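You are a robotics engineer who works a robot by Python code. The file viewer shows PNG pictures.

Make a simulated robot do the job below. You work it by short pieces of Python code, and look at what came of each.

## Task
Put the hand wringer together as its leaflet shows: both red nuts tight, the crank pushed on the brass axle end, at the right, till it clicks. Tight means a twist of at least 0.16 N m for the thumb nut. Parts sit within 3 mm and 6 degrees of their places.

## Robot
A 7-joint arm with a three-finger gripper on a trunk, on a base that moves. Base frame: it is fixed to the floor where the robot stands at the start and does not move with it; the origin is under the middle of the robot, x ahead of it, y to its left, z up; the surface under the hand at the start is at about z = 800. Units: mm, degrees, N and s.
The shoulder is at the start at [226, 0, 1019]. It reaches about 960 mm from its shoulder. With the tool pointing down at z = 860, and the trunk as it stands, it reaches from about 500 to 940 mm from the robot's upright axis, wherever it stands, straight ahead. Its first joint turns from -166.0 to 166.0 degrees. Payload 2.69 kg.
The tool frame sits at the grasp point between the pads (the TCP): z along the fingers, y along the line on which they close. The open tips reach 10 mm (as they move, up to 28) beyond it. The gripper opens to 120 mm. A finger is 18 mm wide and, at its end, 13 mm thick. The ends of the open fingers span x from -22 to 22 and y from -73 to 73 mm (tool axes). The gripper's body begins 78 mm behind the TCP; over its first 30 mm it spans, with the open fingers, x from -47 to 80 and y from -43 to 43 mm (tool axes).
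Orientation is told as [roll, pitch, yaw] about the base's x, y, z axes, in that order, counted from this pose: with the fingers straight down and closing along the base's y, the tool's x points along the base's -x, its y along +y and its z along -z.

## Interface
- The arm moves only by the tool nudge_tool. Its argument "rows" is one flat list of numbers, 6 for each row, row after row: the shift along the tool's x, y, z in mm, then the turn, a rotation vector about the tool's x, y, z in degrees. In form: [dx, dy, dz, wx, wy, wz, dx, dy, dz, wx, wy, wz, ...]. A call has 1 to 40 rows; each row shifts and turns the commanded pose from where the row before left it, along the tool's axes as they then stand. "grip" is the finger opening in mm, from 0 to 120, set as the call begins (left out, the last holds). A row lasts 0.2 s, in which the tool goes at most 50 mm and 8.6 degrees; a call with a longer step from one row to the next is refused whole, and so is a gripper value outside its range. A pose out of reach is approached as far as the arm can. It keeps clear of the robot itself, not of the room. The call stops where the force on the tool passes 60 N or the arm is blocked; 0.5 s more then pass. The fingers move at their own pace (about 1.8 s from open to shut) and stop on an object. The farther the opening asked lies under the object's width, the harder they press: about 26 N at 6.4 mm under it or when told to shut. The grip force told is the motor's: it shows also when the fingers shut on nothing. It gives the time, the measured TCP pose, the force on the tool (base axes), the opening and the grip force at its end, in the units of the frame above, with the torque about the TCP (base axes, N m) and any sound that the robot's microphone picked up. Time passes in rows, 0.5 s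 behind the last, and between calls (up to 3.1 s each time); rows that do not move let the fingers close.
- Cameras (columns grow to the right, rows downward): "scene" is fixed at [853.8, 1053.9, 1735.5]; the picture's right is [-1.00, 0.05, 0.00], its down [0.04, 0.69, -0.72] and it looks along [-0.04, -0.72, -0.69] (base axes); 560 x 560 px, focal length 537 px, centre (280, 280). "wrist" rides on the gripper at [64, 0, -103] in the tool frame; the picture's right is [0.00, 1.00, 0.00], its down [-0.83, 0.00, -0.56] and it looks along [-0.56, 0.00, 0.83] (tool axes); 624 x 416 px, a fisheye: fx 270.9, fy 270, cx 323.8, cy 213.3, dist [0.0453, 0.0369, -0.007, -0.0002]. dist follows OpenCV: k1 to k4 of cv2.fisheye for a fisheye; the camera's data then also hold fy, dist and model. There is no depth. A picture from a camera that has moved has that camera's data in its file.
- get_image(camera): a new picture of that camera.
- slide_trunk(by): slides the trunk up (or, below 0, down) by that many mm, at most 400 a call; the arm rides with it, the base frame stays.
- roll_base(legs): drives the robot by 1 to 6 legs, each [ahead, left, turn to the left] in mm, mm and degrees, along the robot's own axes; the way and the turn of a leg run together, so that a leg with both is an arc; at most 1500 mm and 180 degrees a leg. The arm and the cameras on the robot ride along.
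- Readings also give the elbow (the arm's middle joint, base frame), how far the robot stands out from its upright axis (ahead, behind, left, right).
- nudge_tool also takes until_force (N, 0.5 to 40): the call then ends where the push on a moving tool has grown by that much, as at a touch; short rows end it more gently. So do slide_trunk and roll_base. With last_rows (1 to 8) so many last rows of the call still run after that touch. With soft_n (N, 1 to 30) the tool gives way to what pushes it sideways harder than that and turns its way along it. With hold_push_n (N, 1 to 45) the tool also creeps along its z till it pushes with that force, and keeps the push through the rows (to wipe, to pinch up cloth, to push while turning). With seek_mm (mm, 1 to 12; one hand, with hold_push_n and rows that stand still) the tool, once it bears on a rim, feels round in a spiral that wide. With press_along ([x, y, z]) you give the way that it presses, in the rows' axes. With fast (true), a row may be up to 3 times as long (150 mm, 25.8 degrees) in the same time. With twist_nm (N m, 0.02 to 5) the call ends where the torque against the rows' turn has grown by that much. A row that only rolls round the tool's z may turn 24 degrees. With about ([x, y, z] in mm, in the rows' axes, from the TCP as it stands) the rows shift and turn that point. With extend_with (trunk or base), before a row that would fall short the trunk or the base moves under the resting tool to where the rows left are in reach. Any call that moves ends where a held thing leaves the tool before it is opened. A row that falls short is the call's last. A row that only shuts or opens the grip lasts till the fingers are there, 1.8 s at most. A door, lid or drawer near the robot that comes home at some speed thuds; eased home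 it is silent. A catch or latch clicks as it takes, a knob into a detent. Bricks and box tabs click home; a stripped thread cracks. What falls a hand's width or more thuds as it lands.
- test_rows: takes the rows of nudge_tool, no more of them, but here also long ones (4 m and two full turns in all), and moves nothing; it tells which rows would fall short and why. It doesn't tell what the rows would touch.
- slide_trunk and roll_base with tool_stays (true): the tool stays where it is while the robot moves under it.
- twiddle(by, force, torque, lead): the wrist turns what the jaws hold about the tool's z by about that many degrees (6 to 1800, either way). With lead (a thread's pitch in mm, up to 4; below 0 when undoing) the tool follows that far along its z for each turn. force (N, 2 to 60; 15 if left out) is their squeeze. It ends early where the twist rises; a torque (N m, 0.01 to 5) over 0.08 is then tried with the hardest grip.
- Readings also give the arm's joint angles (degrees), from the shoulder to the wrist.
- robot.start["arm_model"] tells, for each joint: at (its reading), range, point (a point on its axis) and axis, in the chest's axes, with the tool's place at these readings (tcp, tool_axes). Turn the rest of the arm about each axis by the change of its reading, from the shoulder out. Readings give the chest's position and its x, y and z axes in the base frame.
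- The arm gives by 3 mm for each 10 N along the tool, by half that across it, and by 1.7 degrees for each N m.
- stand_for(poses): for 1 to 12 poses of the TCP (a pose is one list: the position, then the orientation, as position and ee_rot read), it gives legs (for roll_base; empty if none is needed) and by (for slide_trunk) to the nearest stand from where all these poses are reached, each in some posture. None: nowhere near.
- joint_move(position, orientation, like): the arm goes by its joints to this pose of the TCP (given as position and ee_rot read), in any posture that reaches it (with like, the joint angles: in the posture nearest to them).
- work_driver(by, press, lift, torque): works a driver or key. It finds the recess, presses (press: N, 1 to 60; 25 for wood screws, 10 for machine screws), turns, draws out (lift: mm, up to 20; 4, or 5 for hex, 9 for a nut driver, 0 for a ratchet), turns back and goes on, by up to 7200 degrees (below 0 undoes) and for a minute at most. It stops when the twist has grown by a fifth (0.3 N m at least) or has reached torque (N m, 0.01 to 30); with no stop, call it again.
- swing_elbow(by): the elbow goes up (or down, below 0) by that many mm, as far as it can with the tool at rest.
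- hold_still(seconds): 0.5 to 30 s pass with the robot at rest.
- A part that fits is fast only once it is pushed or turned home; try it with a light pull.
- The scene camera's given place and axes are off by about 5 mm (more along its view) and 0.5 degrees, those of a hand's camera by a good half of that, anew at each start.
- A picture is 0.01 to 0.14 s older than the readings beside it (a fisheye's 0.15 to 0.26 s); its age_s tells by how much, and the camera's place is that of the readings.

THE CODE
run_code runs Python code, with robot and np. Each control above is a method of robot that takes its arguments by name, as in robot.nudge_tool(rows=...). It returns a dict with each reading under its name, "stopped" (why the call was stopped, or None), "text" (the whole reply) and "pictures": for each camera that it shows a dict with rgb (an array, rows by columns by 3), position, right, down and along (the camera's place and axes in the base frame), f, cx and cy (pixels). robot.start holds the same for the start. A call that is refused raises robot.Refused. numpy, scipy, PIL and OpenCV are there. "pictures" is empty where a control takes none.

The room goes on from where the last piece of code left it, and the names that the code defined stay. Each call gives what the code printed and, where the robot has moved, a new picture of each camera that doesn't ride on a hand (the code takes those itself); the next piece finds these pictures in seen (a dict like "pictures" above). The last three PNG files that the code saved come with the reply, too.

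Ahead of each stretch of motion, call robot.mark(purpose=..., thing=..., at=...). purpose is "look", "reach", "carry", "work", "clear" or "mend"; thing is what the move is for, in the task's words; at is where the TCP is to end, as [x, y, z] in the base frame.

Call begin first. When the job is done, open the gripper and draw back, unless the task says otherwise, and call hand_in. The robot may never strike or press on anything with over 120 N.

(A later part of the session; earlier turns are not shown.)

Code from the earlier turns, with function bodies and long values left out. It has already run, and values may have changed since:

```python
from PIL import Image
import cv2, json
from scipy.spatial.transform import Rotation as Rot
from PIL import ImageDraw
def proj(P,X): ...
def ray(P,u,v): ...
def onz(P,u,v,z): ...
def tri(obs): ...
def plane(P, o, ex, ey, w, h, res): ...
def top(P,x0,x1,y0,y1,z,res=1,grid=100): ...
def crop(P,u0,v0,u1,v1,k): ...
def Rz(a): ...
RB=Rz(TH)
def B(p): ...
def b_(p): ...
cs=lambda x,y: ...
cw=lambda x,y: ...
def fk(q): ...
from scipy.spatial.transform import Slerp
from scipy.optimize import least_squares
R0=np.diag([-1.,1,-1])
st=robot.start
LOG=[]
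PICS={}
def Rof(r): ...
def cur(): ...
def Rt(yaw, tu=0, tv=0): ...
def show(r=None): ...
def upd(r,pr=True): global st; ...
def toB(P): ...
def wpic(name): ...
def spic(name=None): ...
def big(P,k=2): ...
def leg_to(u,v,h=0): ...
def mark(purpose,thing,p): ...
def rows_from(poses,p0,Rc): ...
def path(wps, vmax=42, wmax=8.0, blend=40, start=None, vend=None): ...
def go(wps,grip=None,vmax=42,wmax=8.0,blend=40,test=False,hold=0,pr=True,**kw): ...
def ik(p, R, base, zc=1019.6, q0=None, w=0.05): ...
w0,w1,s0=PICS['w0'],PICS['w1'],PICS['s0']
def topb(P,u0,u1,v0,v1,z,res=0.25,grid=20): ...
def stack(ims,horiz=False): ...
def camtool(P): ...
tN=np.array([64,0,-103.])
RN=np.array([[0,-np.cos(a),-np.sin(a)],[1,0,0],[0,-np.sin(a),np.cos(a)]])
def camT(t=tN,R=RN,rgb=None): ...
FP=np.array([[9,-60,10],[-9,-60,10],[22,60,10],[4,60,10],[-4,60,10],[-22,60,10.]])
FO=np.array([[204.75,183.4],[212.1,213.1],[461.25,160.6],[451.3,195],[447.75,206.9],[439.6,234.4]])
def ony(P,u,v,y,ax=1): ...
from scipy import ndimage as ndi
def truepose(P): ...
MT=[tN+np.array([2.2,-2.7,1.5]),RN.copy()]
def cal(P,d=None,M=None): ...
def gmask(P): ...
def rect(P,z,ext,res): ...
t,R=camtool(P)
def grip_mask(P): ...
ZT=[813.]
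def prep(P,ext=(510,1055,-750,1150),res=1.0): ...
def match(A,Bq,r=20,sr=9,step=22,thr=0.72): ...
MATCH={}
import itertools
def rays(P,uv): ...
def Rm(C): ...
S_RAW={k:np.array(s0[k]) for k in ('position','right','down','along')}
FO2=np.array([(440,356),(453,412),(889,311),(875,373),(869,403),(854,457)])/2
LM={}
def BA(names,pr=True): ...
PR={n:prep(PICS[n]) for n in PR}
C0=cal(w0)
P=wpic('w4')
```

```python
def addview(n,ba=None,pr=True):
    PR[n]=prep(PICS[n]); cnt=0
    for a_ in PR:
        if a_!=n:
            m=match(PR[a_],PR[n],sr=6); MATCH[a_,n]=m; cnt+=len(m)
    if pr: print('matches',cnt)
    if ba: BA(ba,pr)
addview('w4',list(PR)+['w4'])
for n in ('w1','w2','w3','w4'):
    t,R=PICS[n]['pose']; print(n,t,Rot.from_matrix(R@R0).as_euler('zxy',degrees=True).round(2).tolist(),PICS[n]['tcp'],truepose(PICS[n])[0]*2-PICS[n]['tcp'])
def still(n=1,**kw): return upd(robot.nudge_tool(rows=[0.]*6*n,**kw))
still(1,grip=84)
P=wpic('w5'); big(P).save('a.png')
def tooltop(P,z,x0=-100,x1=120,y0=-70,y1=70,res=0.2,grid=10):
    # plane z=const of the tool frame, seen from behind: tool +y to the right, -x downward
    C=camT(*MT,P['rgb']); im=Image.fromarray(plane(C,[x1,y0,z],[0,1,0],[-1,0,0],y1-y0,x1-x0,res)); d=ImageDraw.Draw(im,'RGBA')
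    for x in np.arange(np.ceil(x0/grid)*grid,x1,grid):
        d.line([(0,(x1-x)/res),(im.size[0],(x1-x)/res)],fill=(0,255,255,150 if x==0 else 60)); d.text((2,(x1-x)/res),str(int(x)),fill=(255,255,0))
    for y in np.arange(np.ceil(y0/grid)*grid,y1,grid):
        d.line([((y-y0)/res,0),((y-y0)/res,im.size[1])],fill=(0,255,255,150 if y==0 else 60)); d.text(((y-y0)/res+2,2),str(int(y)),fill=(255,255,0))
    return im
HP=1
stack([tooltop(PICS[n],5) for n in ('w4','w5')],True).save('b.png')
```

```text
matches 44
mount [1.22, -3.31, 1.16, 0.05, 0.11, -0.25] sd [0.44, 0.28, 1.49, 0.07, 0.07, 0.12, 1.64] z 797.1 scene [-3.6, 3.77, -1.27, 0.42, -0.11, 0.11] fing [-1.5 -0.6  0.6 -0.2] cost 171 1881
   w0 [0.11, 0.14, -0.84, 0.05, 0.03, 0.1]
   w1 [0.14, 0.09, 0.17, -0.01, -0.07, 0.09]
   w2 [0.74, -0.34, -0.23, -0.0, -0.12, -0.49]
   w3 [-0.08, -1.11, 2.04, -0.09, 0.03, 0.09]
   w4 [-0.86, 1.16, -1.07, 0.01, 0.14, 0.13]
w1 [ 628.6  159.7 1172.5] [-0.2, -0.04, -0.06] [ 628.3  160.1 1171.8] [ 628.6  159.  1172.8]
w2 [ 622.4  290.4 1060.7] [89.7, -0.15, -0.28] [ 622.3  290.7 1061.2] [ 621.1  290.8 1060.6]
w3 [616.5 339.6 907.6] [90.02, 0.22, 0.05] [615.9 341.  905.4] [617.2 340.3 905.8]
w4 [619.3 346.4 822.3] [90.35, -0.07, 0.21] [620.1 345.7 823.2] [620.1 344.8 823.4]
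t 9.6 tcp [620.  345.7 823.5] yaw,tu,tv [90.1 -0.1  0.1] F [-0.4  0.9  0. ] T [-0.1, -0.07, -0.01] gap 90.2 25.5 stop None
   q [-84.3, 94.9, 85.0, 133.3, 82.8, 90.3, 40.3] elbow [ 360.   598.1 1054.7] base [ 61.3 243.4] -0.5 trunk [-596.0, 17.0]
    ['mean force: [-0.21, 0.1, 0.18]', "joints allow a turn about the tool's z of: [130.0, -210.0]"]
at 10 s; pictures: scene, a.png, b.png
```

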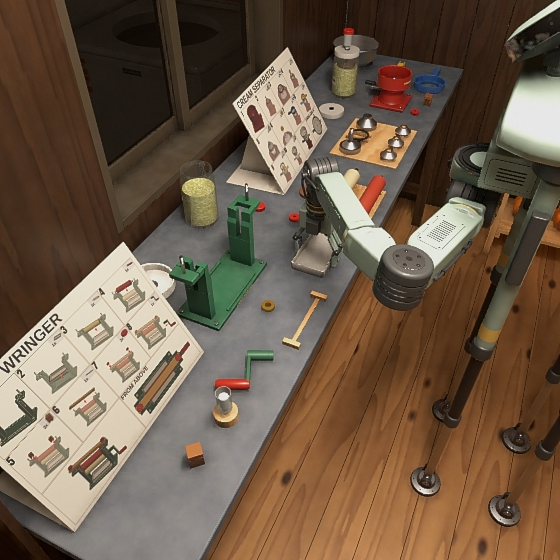

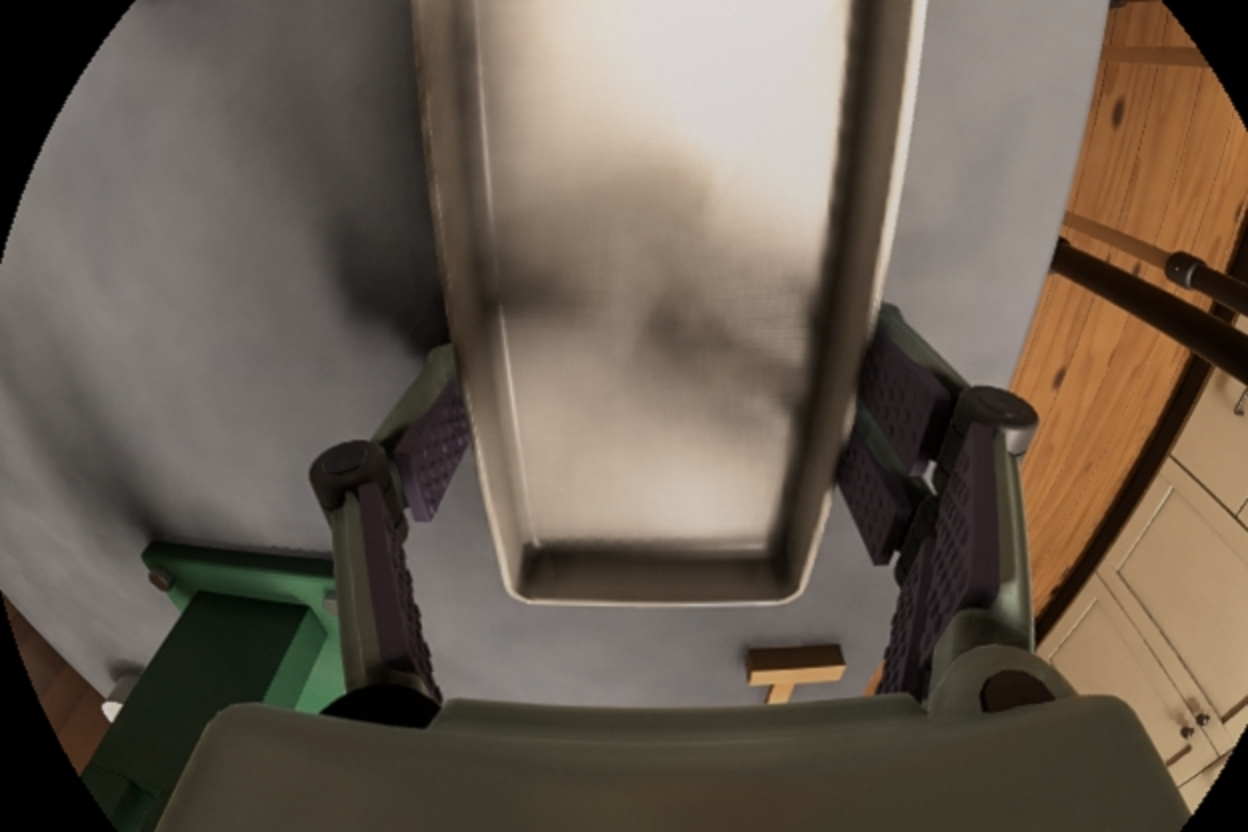

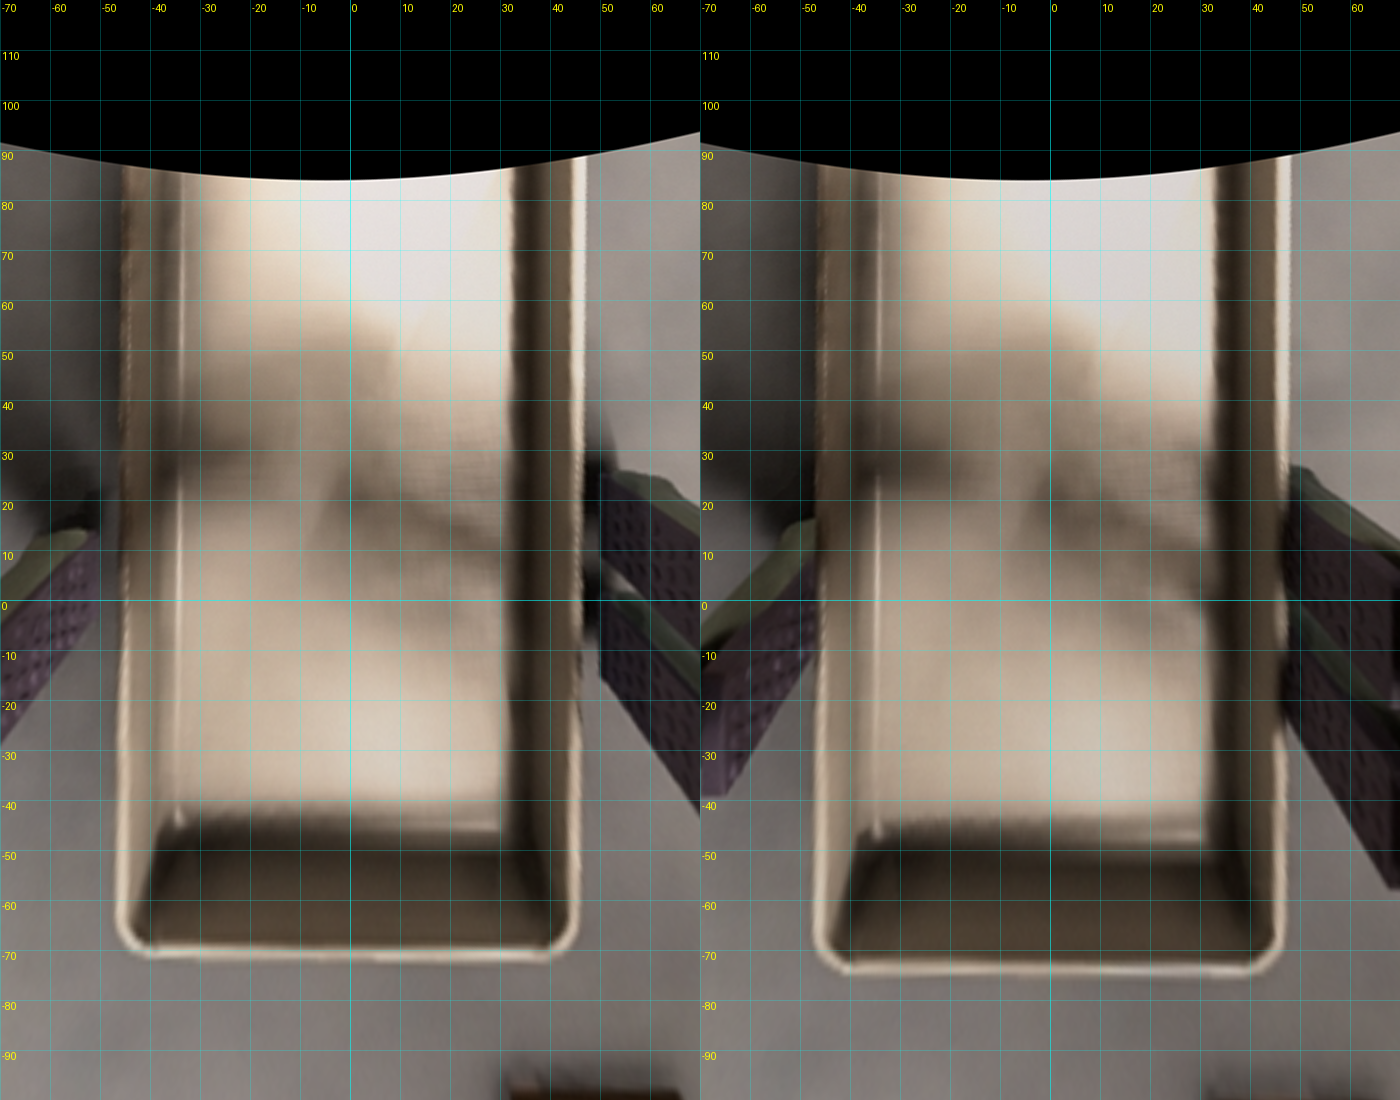

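```python
P=wpic('w5b')
for n in ('w4','w5','w5b'): print(n,PICS[n]['position'],np.round(PICS[n]['along'],4).tolist(),PICS[n]['age_s'],PICS[n]['tcp'])
def flow(a,b,pts,r=12):
    A=cv2.cvtColor(PICS[a]['rgb'],cv2.COLOR_RGB2GRAY).astype(np.float32); Bq=cv2.cvtColor(PICS[b]['rgb'],cv2.COLOR_RGB2GRAY).astype(np.float32)
    for i,j in pts:
        c=cv2.matchTemplate(Bq[j-r-6:j+r+7,i-r-6:i+r+7],A[j-r:j+r+1,i-r:i+r+1],cv2.TM_CCOEFF_NORMED); y,x=np.unravel_index(c.argmax(),c.shape)
        if 0<x<12 and 0<y<12:
            dx=0.5*(c[y,x-1]-c[y,x+1])/(c[y,x-1]-2*c[y,x]+c[y,x+1]); dy=0.5*(c[y-1,x]-c[y+1,x])/(c[y-1,x]-2*c[y,x]+c[y+1,x])
            print((i,j),round(x+dx-6,2),round(y+dy-6,2),round(float(c.max()),2),end=' | ')
    print()
pts=[(558,58),(80,285),(375,328),(258,295),(398,295),(57,350),(222,352)]
flow('w4','w5',pts); flow('w5','w5b',pts)
for l in LOG[-5:]:
    t,R,_,_=fk(l['joint angles']); Rc=Rz(l['robot x, y, heading'][2]); print(b_(Rc@t+l['chest position']),b_(l['position']),l['chest position'],l['robot x, y, heading'])
```

```text
w4 [620.7 280.9 926.5] [-0.0053, 0.5547, -0.832] 0.204 [620.1 345.7 823.2]
w5 [620.7 280.9 926.8] [-0.0062, 0.5548, -0.832] 0.2 [620.  345.7 823.5]
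w5b [620.7 280.9 926.8] [-0.0062, 0.5548, -0.832] 0.2 [620.  345.7 823.5]
(558, 58) 0.06 -0.31 0.98 | (80, 285) -0.06 2.83 0.99 | (375, 328) 1.0 1.96 1.0 | (258, 295) 0.08 3.05 0.99 | (398, 295) 0.73 2.7 0.99 | (57, 350) 0.69 2.21 0.98 | (222, 352) 0.87 -0.17 0.89 | 
(558, 58) 0.02 0.02 1.0 | (80, 285) -0.02 0.02 1.0 | (375, 328) 0.01 0.02 1.0 | (258, 295) 0.02 -0.02 1.0 | (398, 295) -0.01 -0.01 1.0 | (57, 350) 0.01 0.0 1.0 | (222, 352) -0.01 -0.02 1.0 | 
[ 628.4  159.9 1172.2] [ 628.3  160.1 1171.8] [280.4, 129.8, 1018.5] [167.8, 186.2, -28.4]
[ 622.4  290.8 1060.3] [ 622.3  290.7 1061.2] [280.5, 129.9, 1018.5] [168.1, 186.4, -28.4]
[617.3 340.  905.3] [615.9 341.  905.4] [280.4, 130.0, 1018.5] [168.1, 186.4, -28.4]
[619.6 345.2 822.3] [620.1 345.7 823.2] [280.4, 129.9, 1018.5] [168.1, 186.4, -28.4]
[619.3 345.2 822.9] [620.  345.7 823.5] [280.4, 130.0, 1018.5] [168.1, 186.4, -28.4]
at 10 s; pictures: none, as the robot has not moved
```

```python
def fkpose(l):
    t,R,_,_=fk(l['joint angles']); Rc=Rz(l['robot x, y, heading'][2]); return b_(Rc@t+l['chest position']),RB.T@Rc@R
def truepose(P):
    Rc=Rot.from_matrix(Rm(P)).as_matrix(); R2=Rc@RN.T; t2=P['position']-R2@tN
    ts=[t2,P['tcp']]; Rs=[R2,P['R']]
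    if 'fk' in P: ts.append(P['fk'][0]); Rs.append(P['fk'][1])
    return np.mean(ts,0),Rot.from_matrix(Rs).mean().as_matrix()
EST=[None,None]
def cur():
    if EST[0] is st: return EST[1]
    t,R=fkpose(st)
    return 0.5*(t+b_(st['position'])),Rot.from_matrix([R,RB.T@Rof(st)]).mean().as_matrix()
def wpic(name):
    robot.get_image(camera='wrist'); robot.get_image(camera='wrist')
    P=toB(robot.get_image(camera='wrist')['pictures']['wrist']); P['tcp']=b_(st['position']); P['R']=RB.T@Rof(st); P['fk']=fkpose(st)
    P['gap']=st['finger_gap']; PICS[name]=P; EST[0]=st; EST[1]=truepose(P); return P
LOOSE={'w1':2.,'w2':4.,'w3':4.,'w4':4.}
import inspect
def BA(names,pr=True):
    names=list(dict.fromkeys(names)); wn=[n for n in names if n!='s0']
    raw={n:truepose(PICS[n]) for n in wn}; lo=np.array([LOOSE.get(n,1.) for n in wn])[:,None]
    prs=[(k,m,rays(PICS[k[0]],m[:,:2]),rays(PICS[k[1]],m[:,2:4])) for k,m in MATCH.items() if len(m) and k[0] in names and k[1] in names]
    lms=[(k,{n:rays(PICS[n],np.array(uv))[0] for n,uv in o.items() if n in names}) for k,o in LM.items()]; lms=[l for l in lms if len(l[1])>1]
    Rs0=Rot.from_matrix(Rm(S_RAW)).as_matrix()
    def unpack(x):
        M=[tN+x[:3],Rot.from_rotvec(x[3:6],degrees=True).as_matrix()@RN]
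        cams={'s0':(S_RAW['position']+x[7:10],Rot.from_rotvec(x[10:13],degrees=True).as_matrix()@Rs0)}; poses={}
        dd=x[17:].reshape(-1,6); dR=Rot.from_rotvec(dd[:,3:],degrees=True).as_matrix()
        for i,n in enumerate(wn):
            t=raw[n][0]+dd[i,:3]; R=dR[i]@raw[n][1]
            poses[n]=(t,R); cams[n]=(t+R@M[0],R@M[1])
        return M,797+x[6],cams,poses
    def f(x):
        M,z,cams,_=unpack(x); r=[x[:3]/2.5,x[3:6]/0.35,x[6:7]/10,x[7:10]/5,x[10:13]/0.5,x[13:17]/[2,5,0.7,0.7]]
        d=x[17:].reshape(-1,6)/lo; r+=[(d[:,:3]/0.5).ravel(),(d[:,3:]/0.12).ravel()]
        C=camT(*M)
        for O,g,zz in ((FO,60,10+x[13]),(FO2,54,15+x[14])):
            Pp=FP.copy(); Pp[:,2]=zz; Pp[:,1]=np.sign(Pp[:,1])*(g+x[15]); Pp[:,0]+=np.array([1,-1,1,-1,1,-1])*x[16]
            r.append(((proj(C,Pp)-O)/1.0).ravel())
        for (a,b),m,da,db in prs:
            ta,Ra=cams[a]; tb,Rb=cams[b]; A=da@Ra.T; Bd=db@Rb.T
            Xa=ta+A*((z-ta[2])/A[:,2])[:,None]; Xb=tb+Bd*((z-tb[2])/Bd[:,2])[:,None]
            e=(Xa-Xb)[:,:2]/(1.0 if a!='s0' else 1.8); n2=(e**2).sum(1)[:,None]
            r.append((e*np.sqrt(np.log1p(n2)/(n2+1e-12))).ravel())
        for k,o in lms:
            A=np.zeros((3,3)); bb=np.zeros(3); ds=[]
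            for n,dd in o.items():
                t,R=cams[n]; dd=R@dd; Mx=np.eye(3)-np.outer(dd,dd); A+=Mx; bb+=Mx@t; ds.append((t,Mx,PICS[n]['f']))
            X=np.linalg.solve(A,bb)
            for t,Mx,ff in ds: r.append(Mx@(X-t)/np.linalg.norm(X-t)*ff/0.5)
        return np.concatenate(r)
    s=least_squares(f,np.zeros(17+6*len(wn)),method='lm',max_nfev=25*(17+6*len(wn)),ftol=1e-5); x=s.x
    M,z,cams,poses=unpack(x); MT[0],MT[1]=M; ZT[0]=z
    for n in wn: PICS[n]['pose']=poses[n]
    t,R=cams['s0']; s0.update(position=t,right=R[:,0],down=R[:,1],along=R[:,2])
    if pr:
        sd=np.sqrt(np.diag(np.linalg.inv(s.jac.T@s.jac)))
        print('mount',np.round(x[:6],2).tolist(),'sd',np.round(sd[:7],2).tolist(),'z',round(z,1),'scene',np.round(x[7:13],2).tolist(),'fing',x[13:17],'cost',round(s.cost),len(s.fun))
        for i,n in list(enumerate(wn))[-4:]: print('  ',n,np.round(x[17+6*i:23+6*i],2).tolist(),poses[n][0],Rot.from_matrix(poses[n][1]@R0).as_euler('zxy',degrees=True).round(2).tolist())
wpic('w5'); addview('w5')
mark('carry','drip tray',[783.5,567,833])
go([([622,350,872],None),([650,540,875],None),([688,567,868],Rt(90))],blend=60)
P=wpic('w6'); big(P).save('a.png'); addview('w6',list(PR)+['w6'])
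stack([tooltop(PICS[n],3) for n in ('w5','w6')],True).save('b.png')
```

```text
matches 84
t 11.9 tcp [687.9 569.4 867.2] yaw,tu,tv [90.1  0.  -0.1] F [ 1.4  0.2 -1.5] T [0.04, 0.01, -0.01] gap 90.2 25.2 stop None
   q [-88.9, 95.5, 82.5, 98.6, 83.4, 96.6, 79.1] elbow [ 330.3  603.4 1058.3] base [ 61.3 243.4] -0.5 trunk [-596.0, 17.0]
    ["joints allow a turn about the tool's z of: [90.0, -250.0]"]
matches 3
mount [1.19, -3.61, 1.92, -0.03, 0.02, -0.32] sd [0.53, 0.34, 1.51, 0.09, 0.1, 0.12, 1.67] z 798.2 scene [-1.02, 3.9, 0.21, 0.44, -0.08, 0.01] fing [-1.1 -0.2  0.4 -0.2] cost 158 2067
   w3 [0.25, -1.42, 3.6, -0.15, -0.04, -0.05] [616.8 339.2 909.2] [89.88, 0.16, -0.02]
   w4 [-0.27, 0.89, 0.29, 0.02, 0.1, 0.08] [619.8 346.1 823.6] [90.3, -0.06, 0.16]
   w5 [0.11, 0.23, 0.12, 0.06, 0.06, -0.01] [619.9 345.5 823.5] [90.12, -0.03, 0.22]
   w6 [-0.24, -0.14, -0.22, -0.06, 0.02, 0.05] [688.6 569.  867.3] [90.17, -0.02, 0.02]
at 12 s; pictures: scene, a.png, b.png
```

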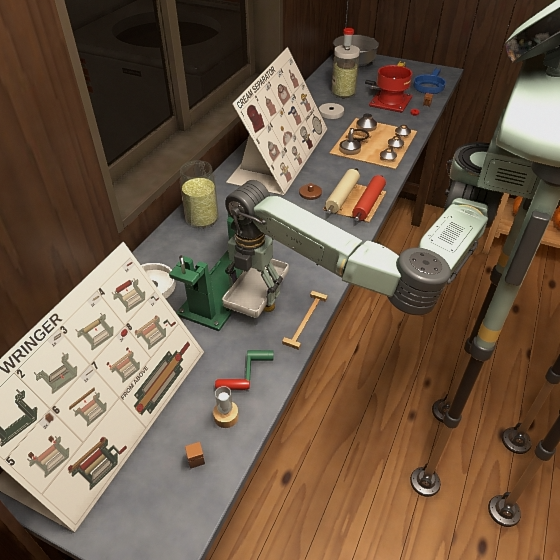

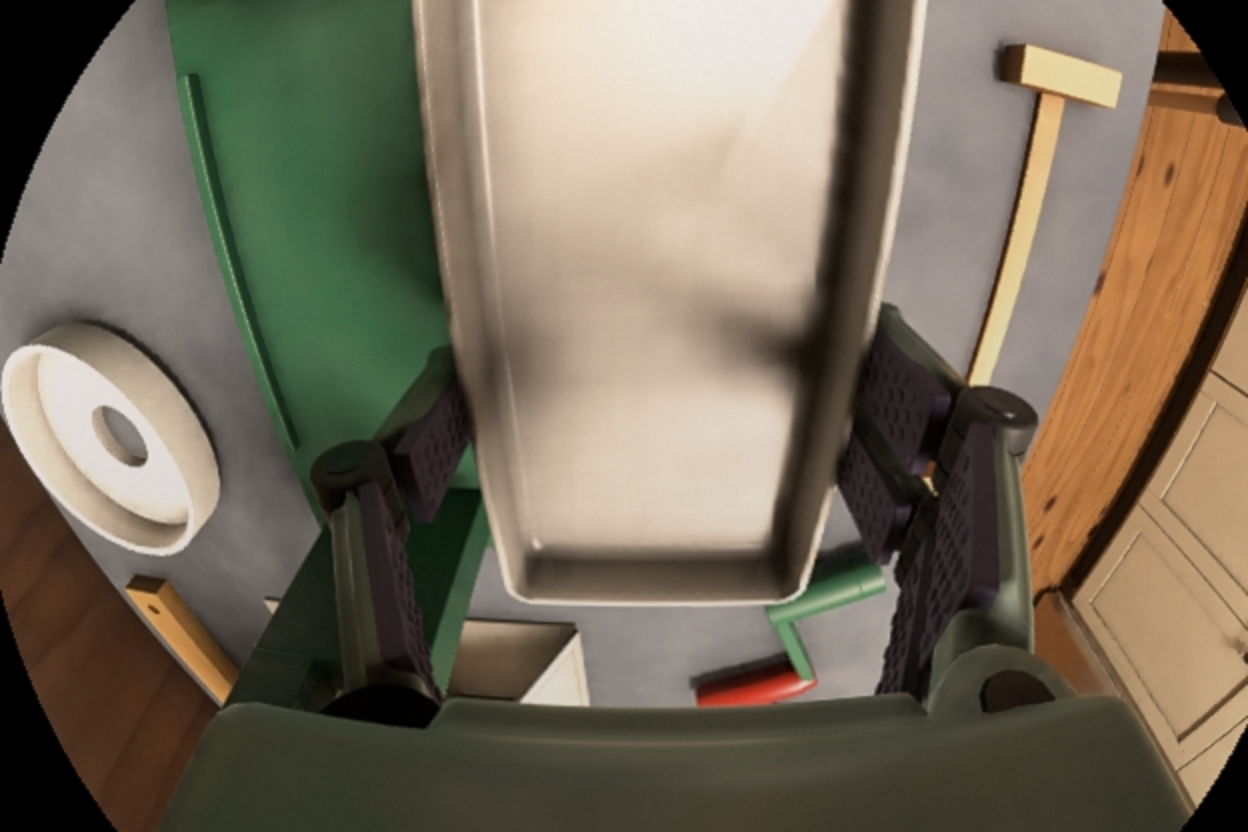

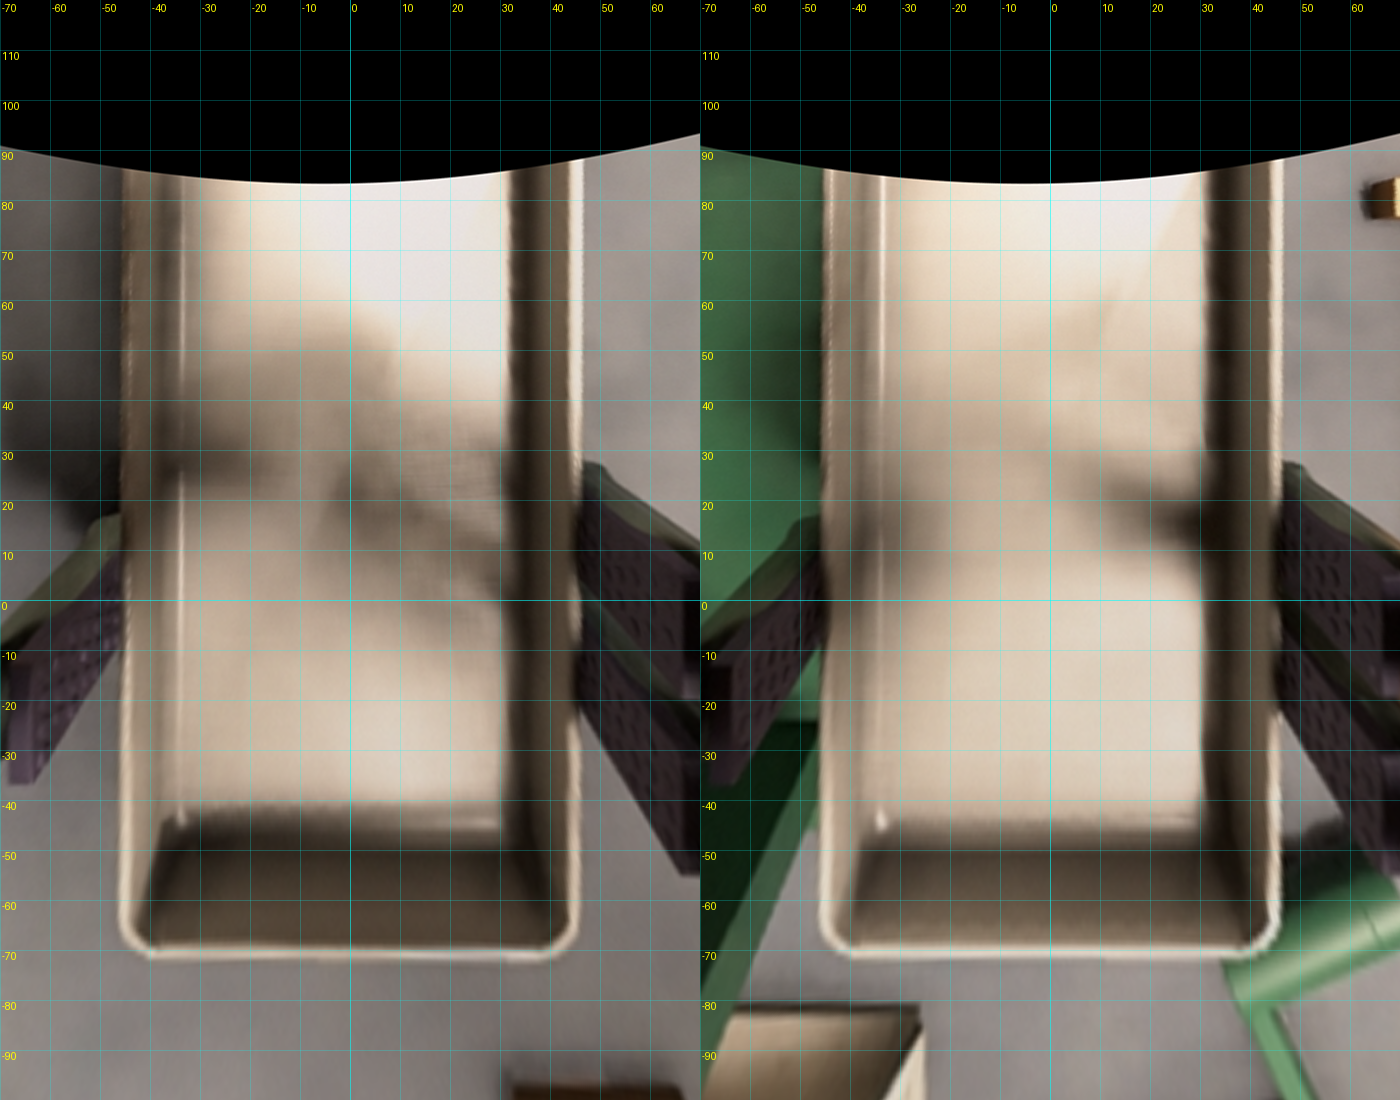

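```python
def vplane(C,axis,c,a0,a1,z0,z1,res=0.2,grid=10):
    # upright plane: axis 'u' (u=c, shows v falling to the right) or 'v' (v=c, shows u falling to the right)
    o=[c,a1,z1] if axis=='u' else [a1,c,z1]; ex=[0,-1,0] if axis=='u' else [-1,0,0]
    im=Image.fromarray(plane(C,o,ex,[0,0,-1],a1-a0,z1-z0,res)); d=ImageDraw.Draw(im,'RGBA')
    for x in np.arange(np.ceil(z0/grid)*grid,z1,grid):
        d.line([(0,(z1-x)/res),(im.size[0],(z1-x)/res)],fill=(0,255,255,60)); d.text((2,(z1-x)/res),str(int(x)),fill=(255,255,0))
    for y in np.arange(np.ceil(a0/grid)*grid,a1,grid):
        d.line([((a1-y)/res,0),((a1-y)/res,im.size[1])],fill=(0,255,255,60)); d.text(((a1-y)/res+2,2),str(int(y)),fill=(255,255,0))
    return im
def gam(im,g=0.6): return Image.fromarray((255*(np.asarray(im)/255.)**g).astype(np.uint8))
def V_(n): return s0 if n=='s0' else cal(PICS[n])
gam(stack([topb(V_(n),720,860,410,690,809,0.25,10) for n in ('w6','w2','s0')])).save('a.png')
gam(stack([vplane(V_(n),'u',754,420,680,790,990,0.35) for n in ('w6','w0')],True)).save('b.png')
stack([topb(V_(n),560,680,220,440,820,0.25,10) for n in ('w2','w3','w5')]).save('c.png')
```

```text
at 12 s; pictures: a.png, b.png, c.png
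```

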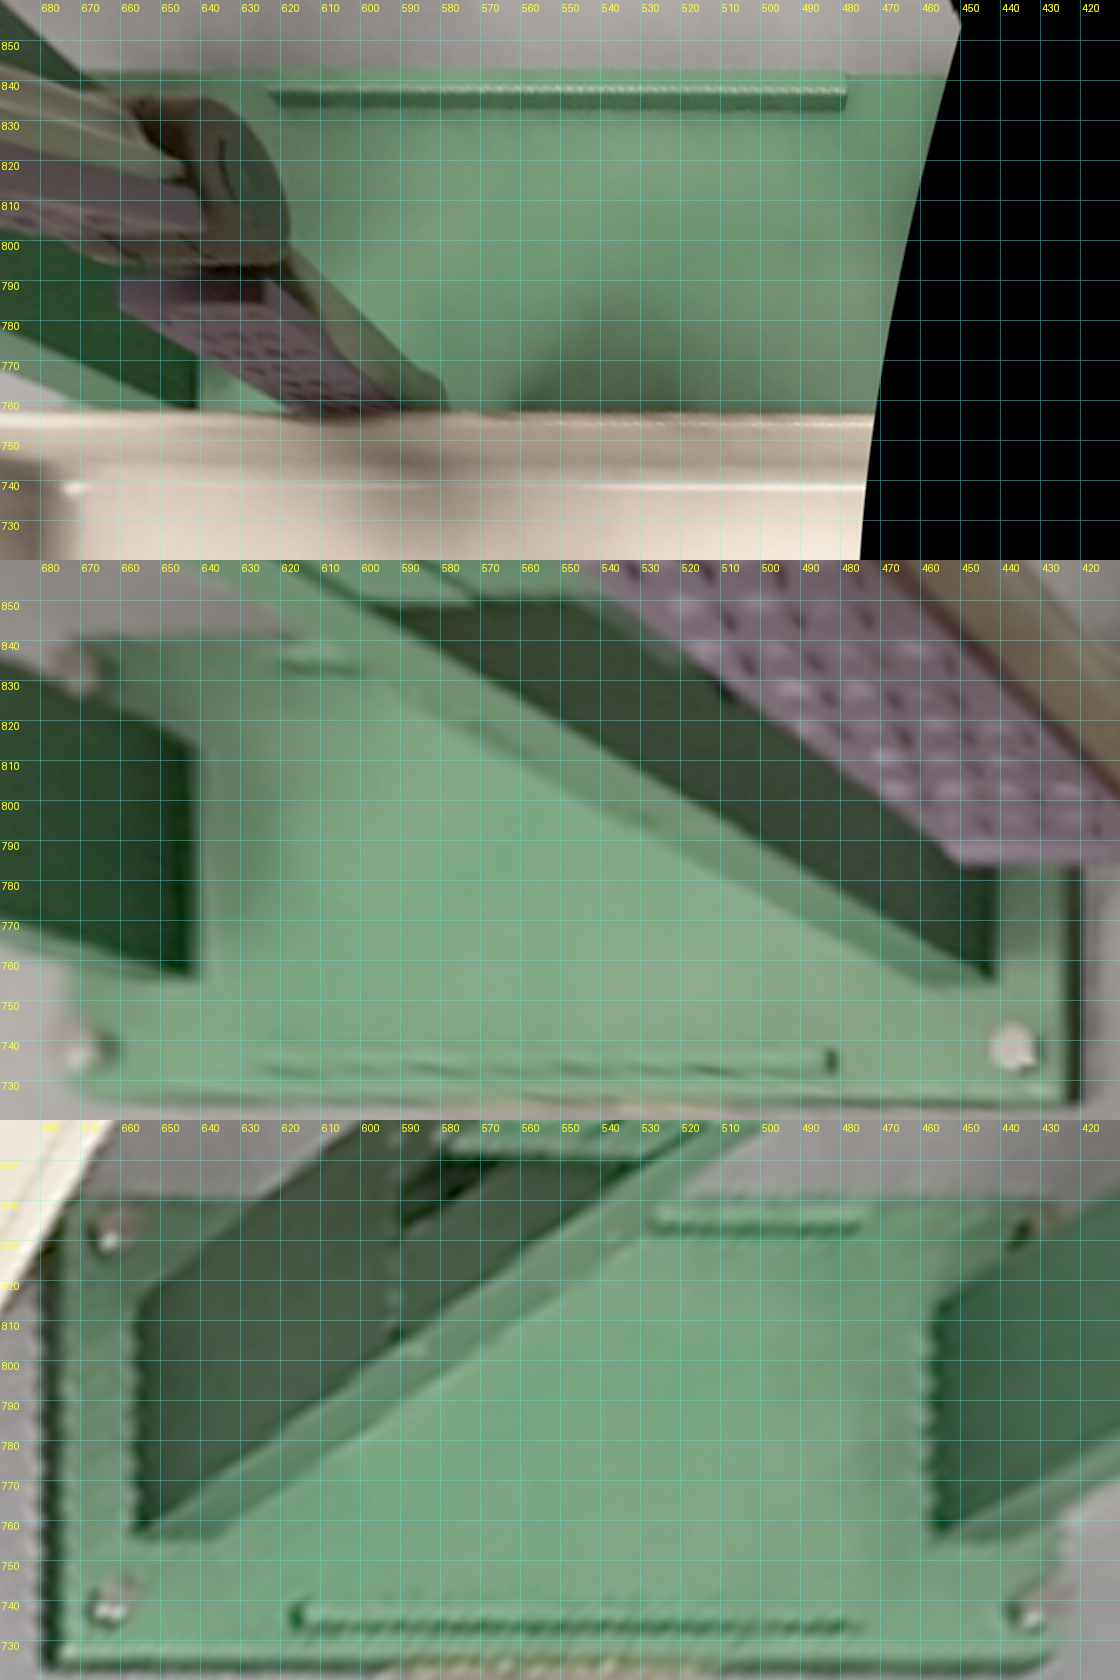

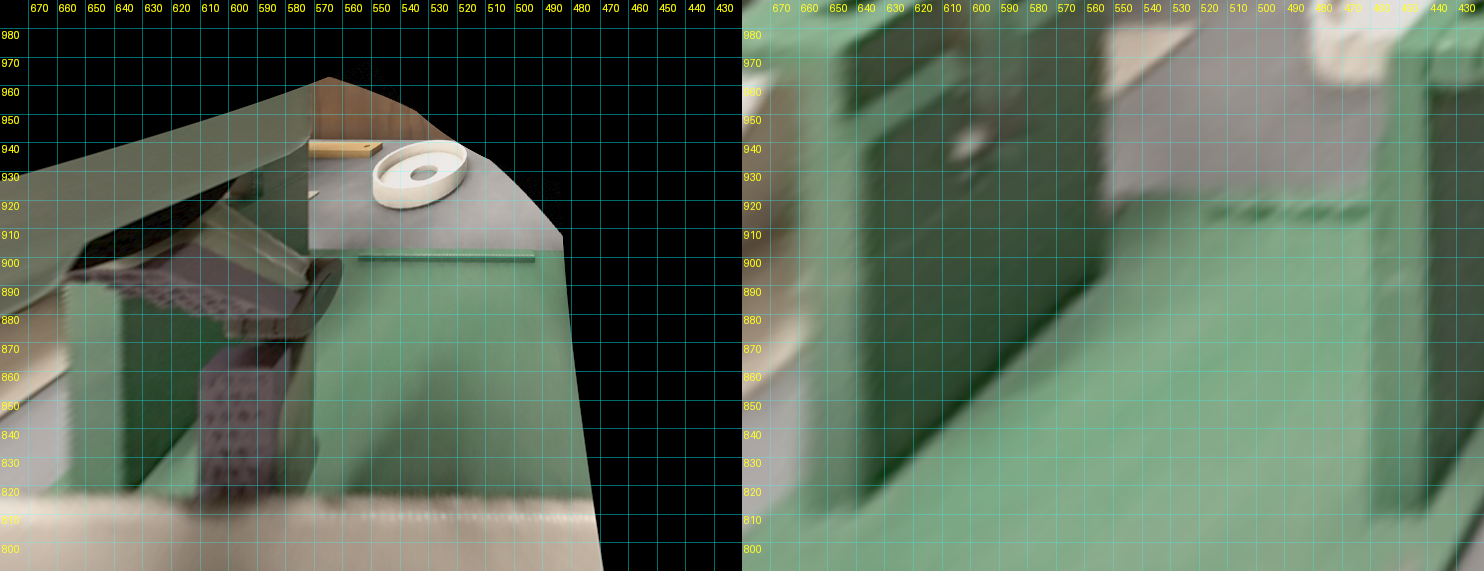

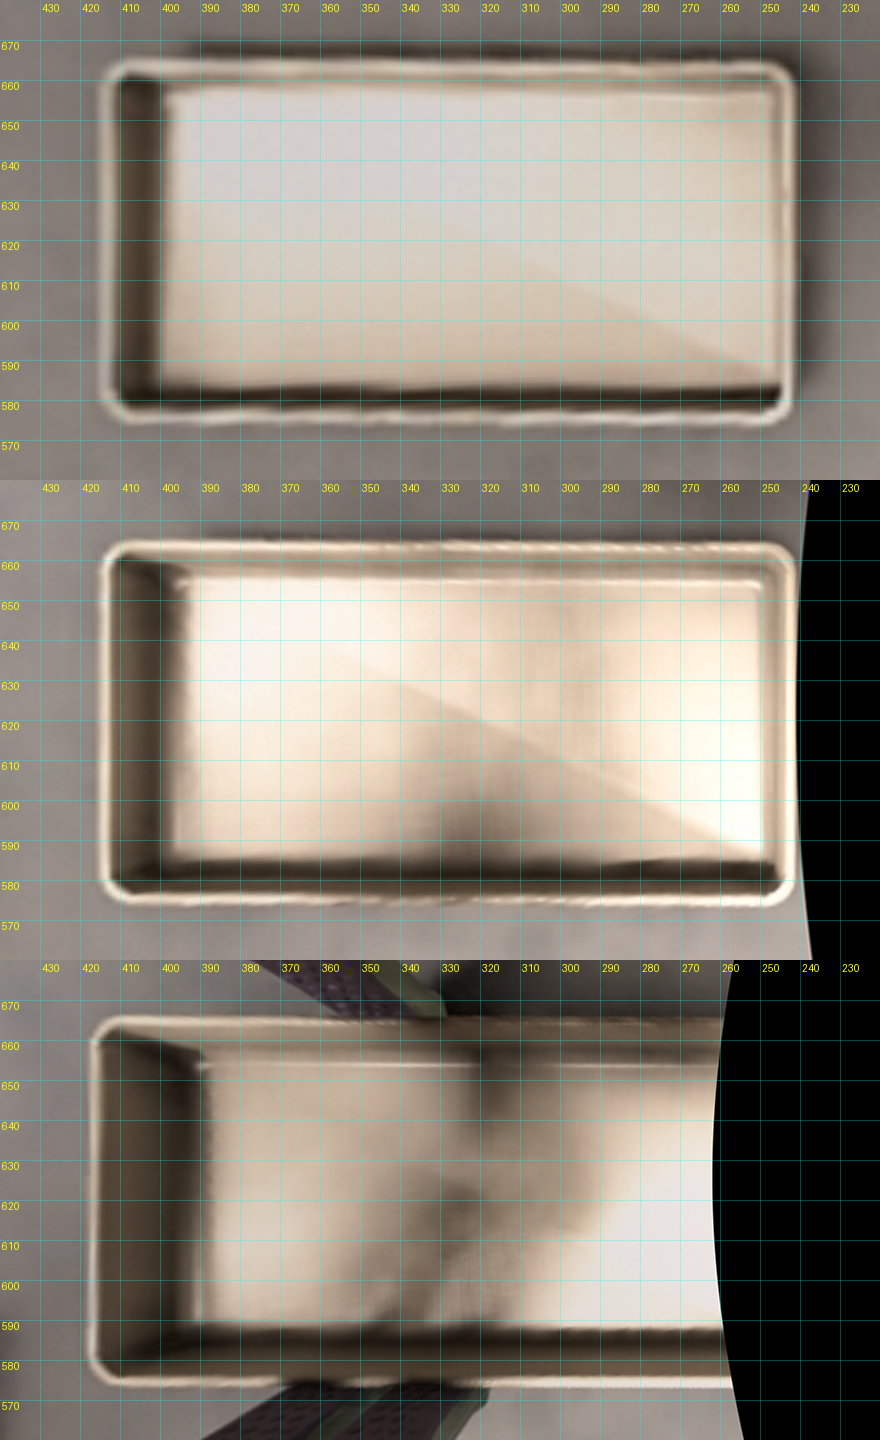

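View /workdir/runs/start0/a.png

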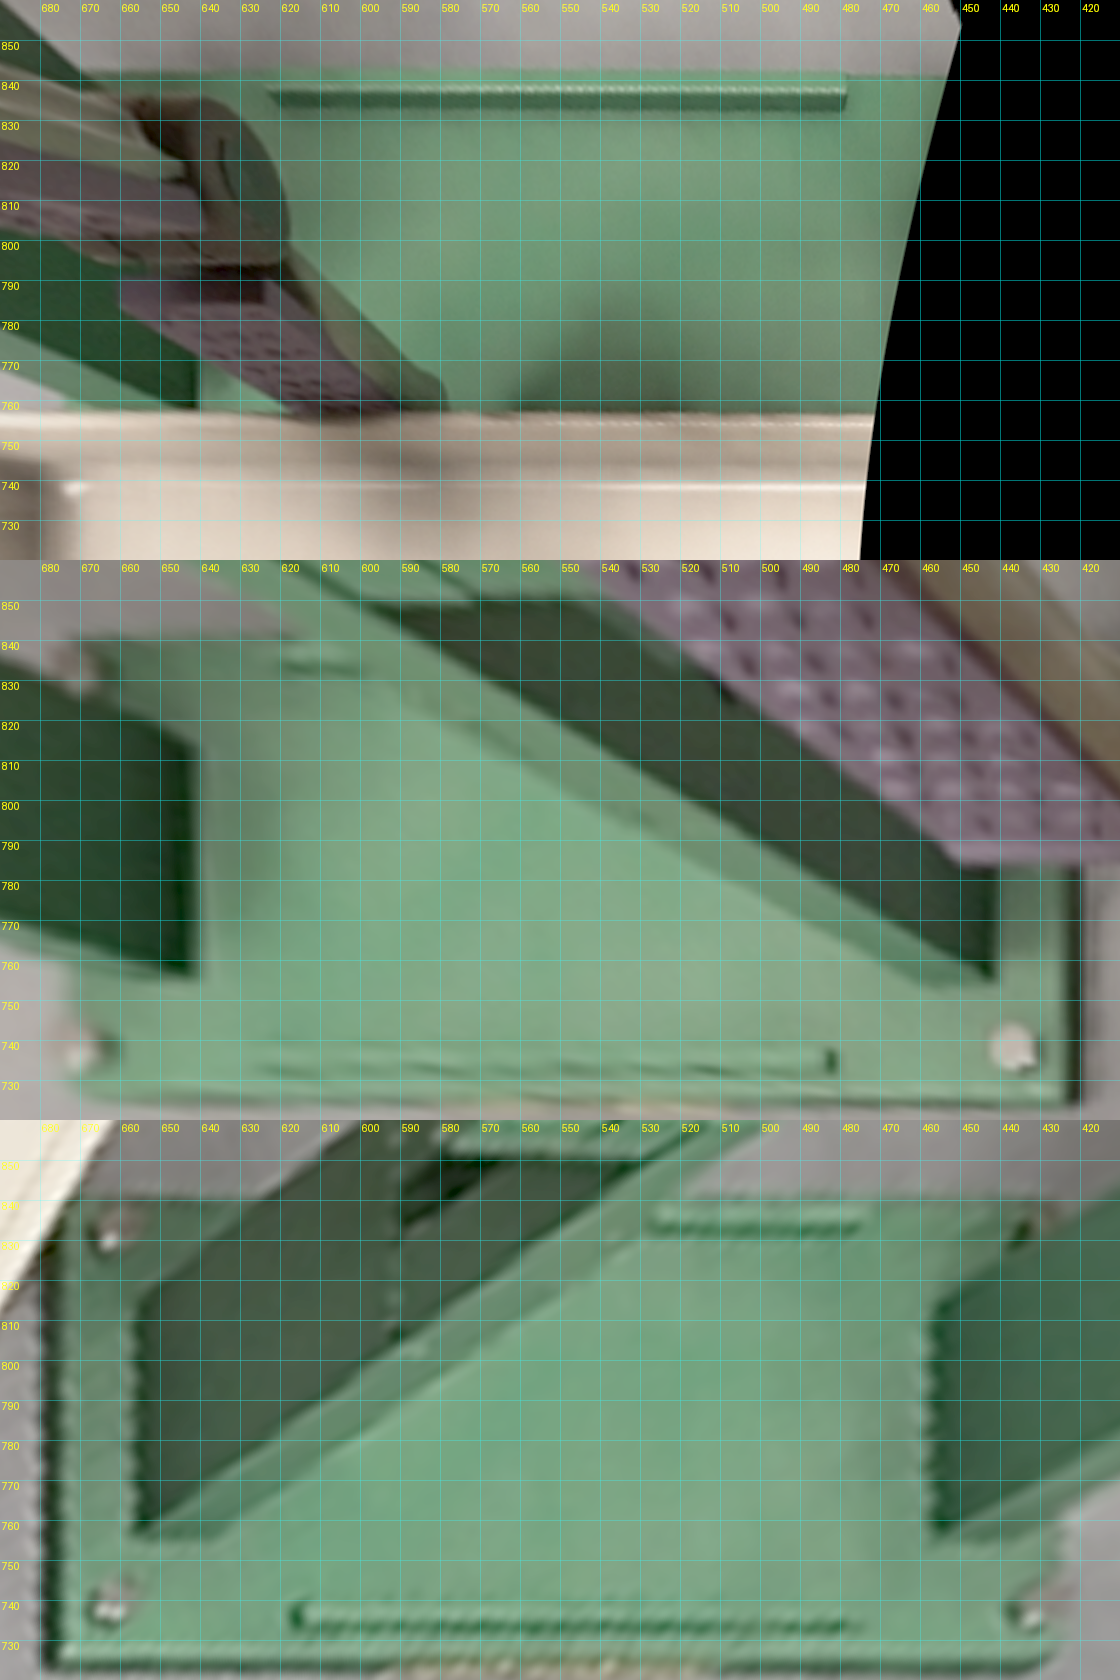

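```python
go([([720,567.5,860],Rt(90)),([784,567.5,848],Rt(90))],vmax=22)
P=wpic('w7'); big(P).save('a.png')
gam(stack([topb(V_('w7'),720,860,440,690,z,0.25,10) for z in (810,846)])).save('b.png')
```

```text
t 13.5 tcp [783.1 565.3 847.5] yaw,tu,tv [90.1  0.  -0.1] F [-0.2 -0.5 -1.3] T [-0.02, -0.0, 0.03] gap 90.2 25.1 stop None
   q [-73.7, 94.8, 86.0, 80.5, 85.9, 94.7, 82.3] elbow [ 423.3  580.4 1051. ] base [ 61.3 243.4] -0.5 trunk [-596.0, 17.0]
    ["joints allow a turn about the tool's z of: [90.0, -250.0]"]
at 13 s; pictures: scene, a.png, b.png
```

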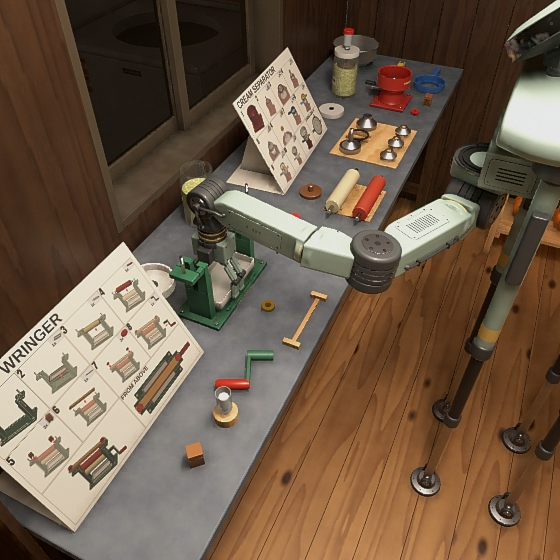

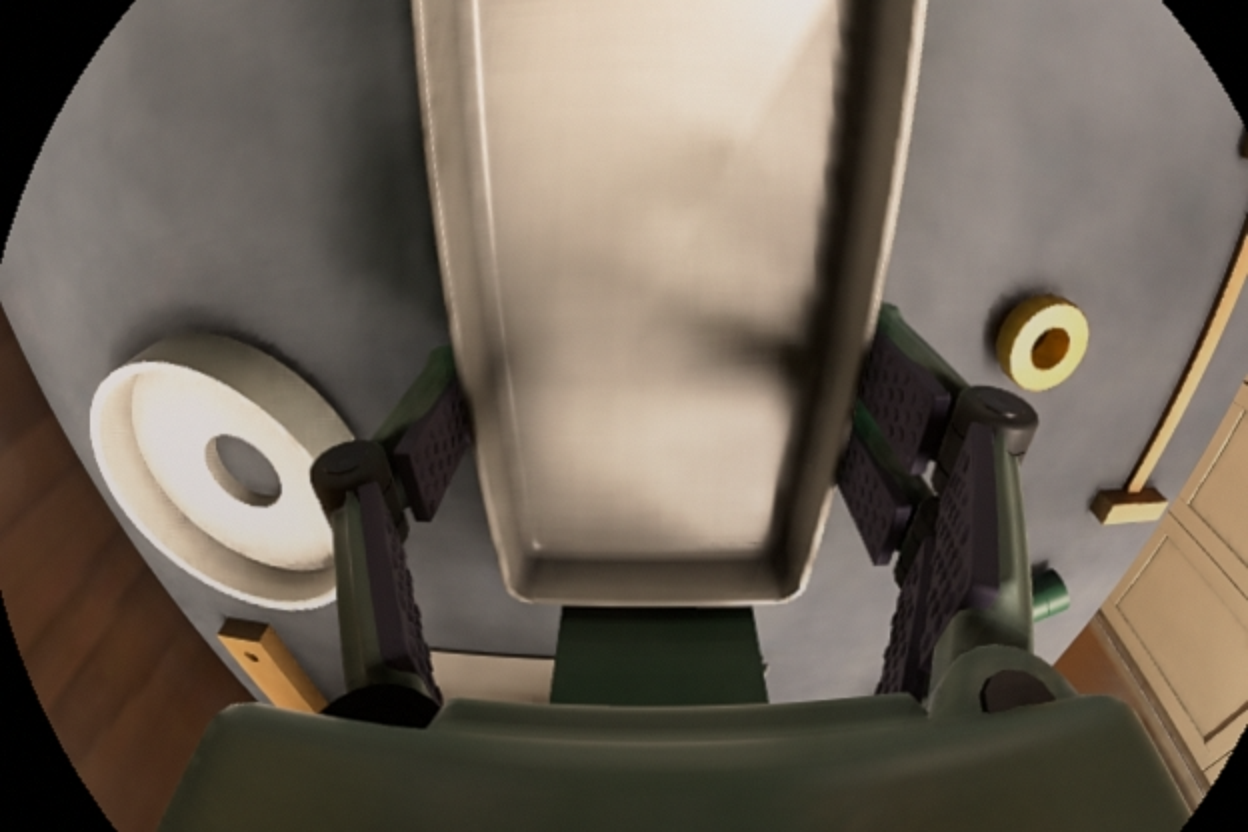

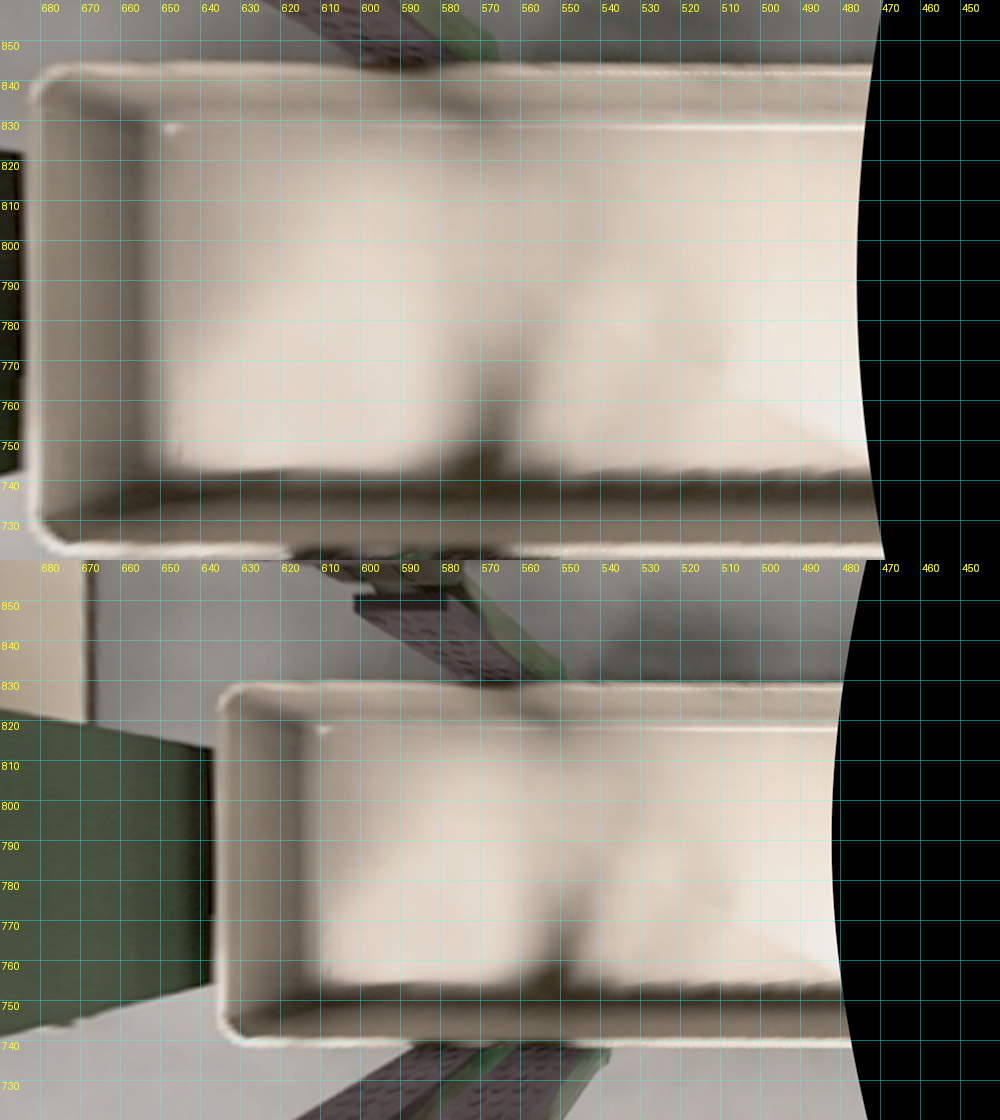

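```python
def line(d,step=4,R=None,**kw):
    p,Rc=cur(); d=np.asarray(d,float); n=max(1,int(np.ceil(np.linalg.norm(d)/step)))
    sl=Slerp([0,1],Rot.from_matrix([Rc,Rc if R is None else R]))
    rows=rows_from([(p+d*(i+1)/n,sl((i+1)/n).as_matrix()) for i in range(n)],p,Rc)
    return upd(robot.nudge_tool(rows=rows,**kw))
print(cur()[0])
line([-0.3,0.4,-18],step=2.5,until_force=4)
P=wpic('w8'); big(P).save('a.png')
```

```text
[784.1 565.5 848.2]
t 15.2 tcp [784.2 567.1 839.8] yaw,tu,tv [90.1  0.  -0.5] F [-0.2  0.4  1.4] T [0.02, -0.07, 0.0] gap 90.2 25.8 stop stopped in row 6: the force on the tool changed by as much as was asked; the commanded pose now lies on the row's line, as far along as the tool got
   q [-74.1, 94.2, 86.4, 81.1, 86.5, 93.8, 82.2] elbow [ 423.9  580.  1046.5] base [ 61.3 243.4] -0.5 trunk [-596.0, 17.0]
    ["joints allow a turn about the tool's z of: [90.0, -250.0]", "stopped in row 6: the force on the tool changed by as much as was asked; the commanded pose now lies on the row's line, as far along as the tool got"]
at 15 s; pictures: scene, a.png
```

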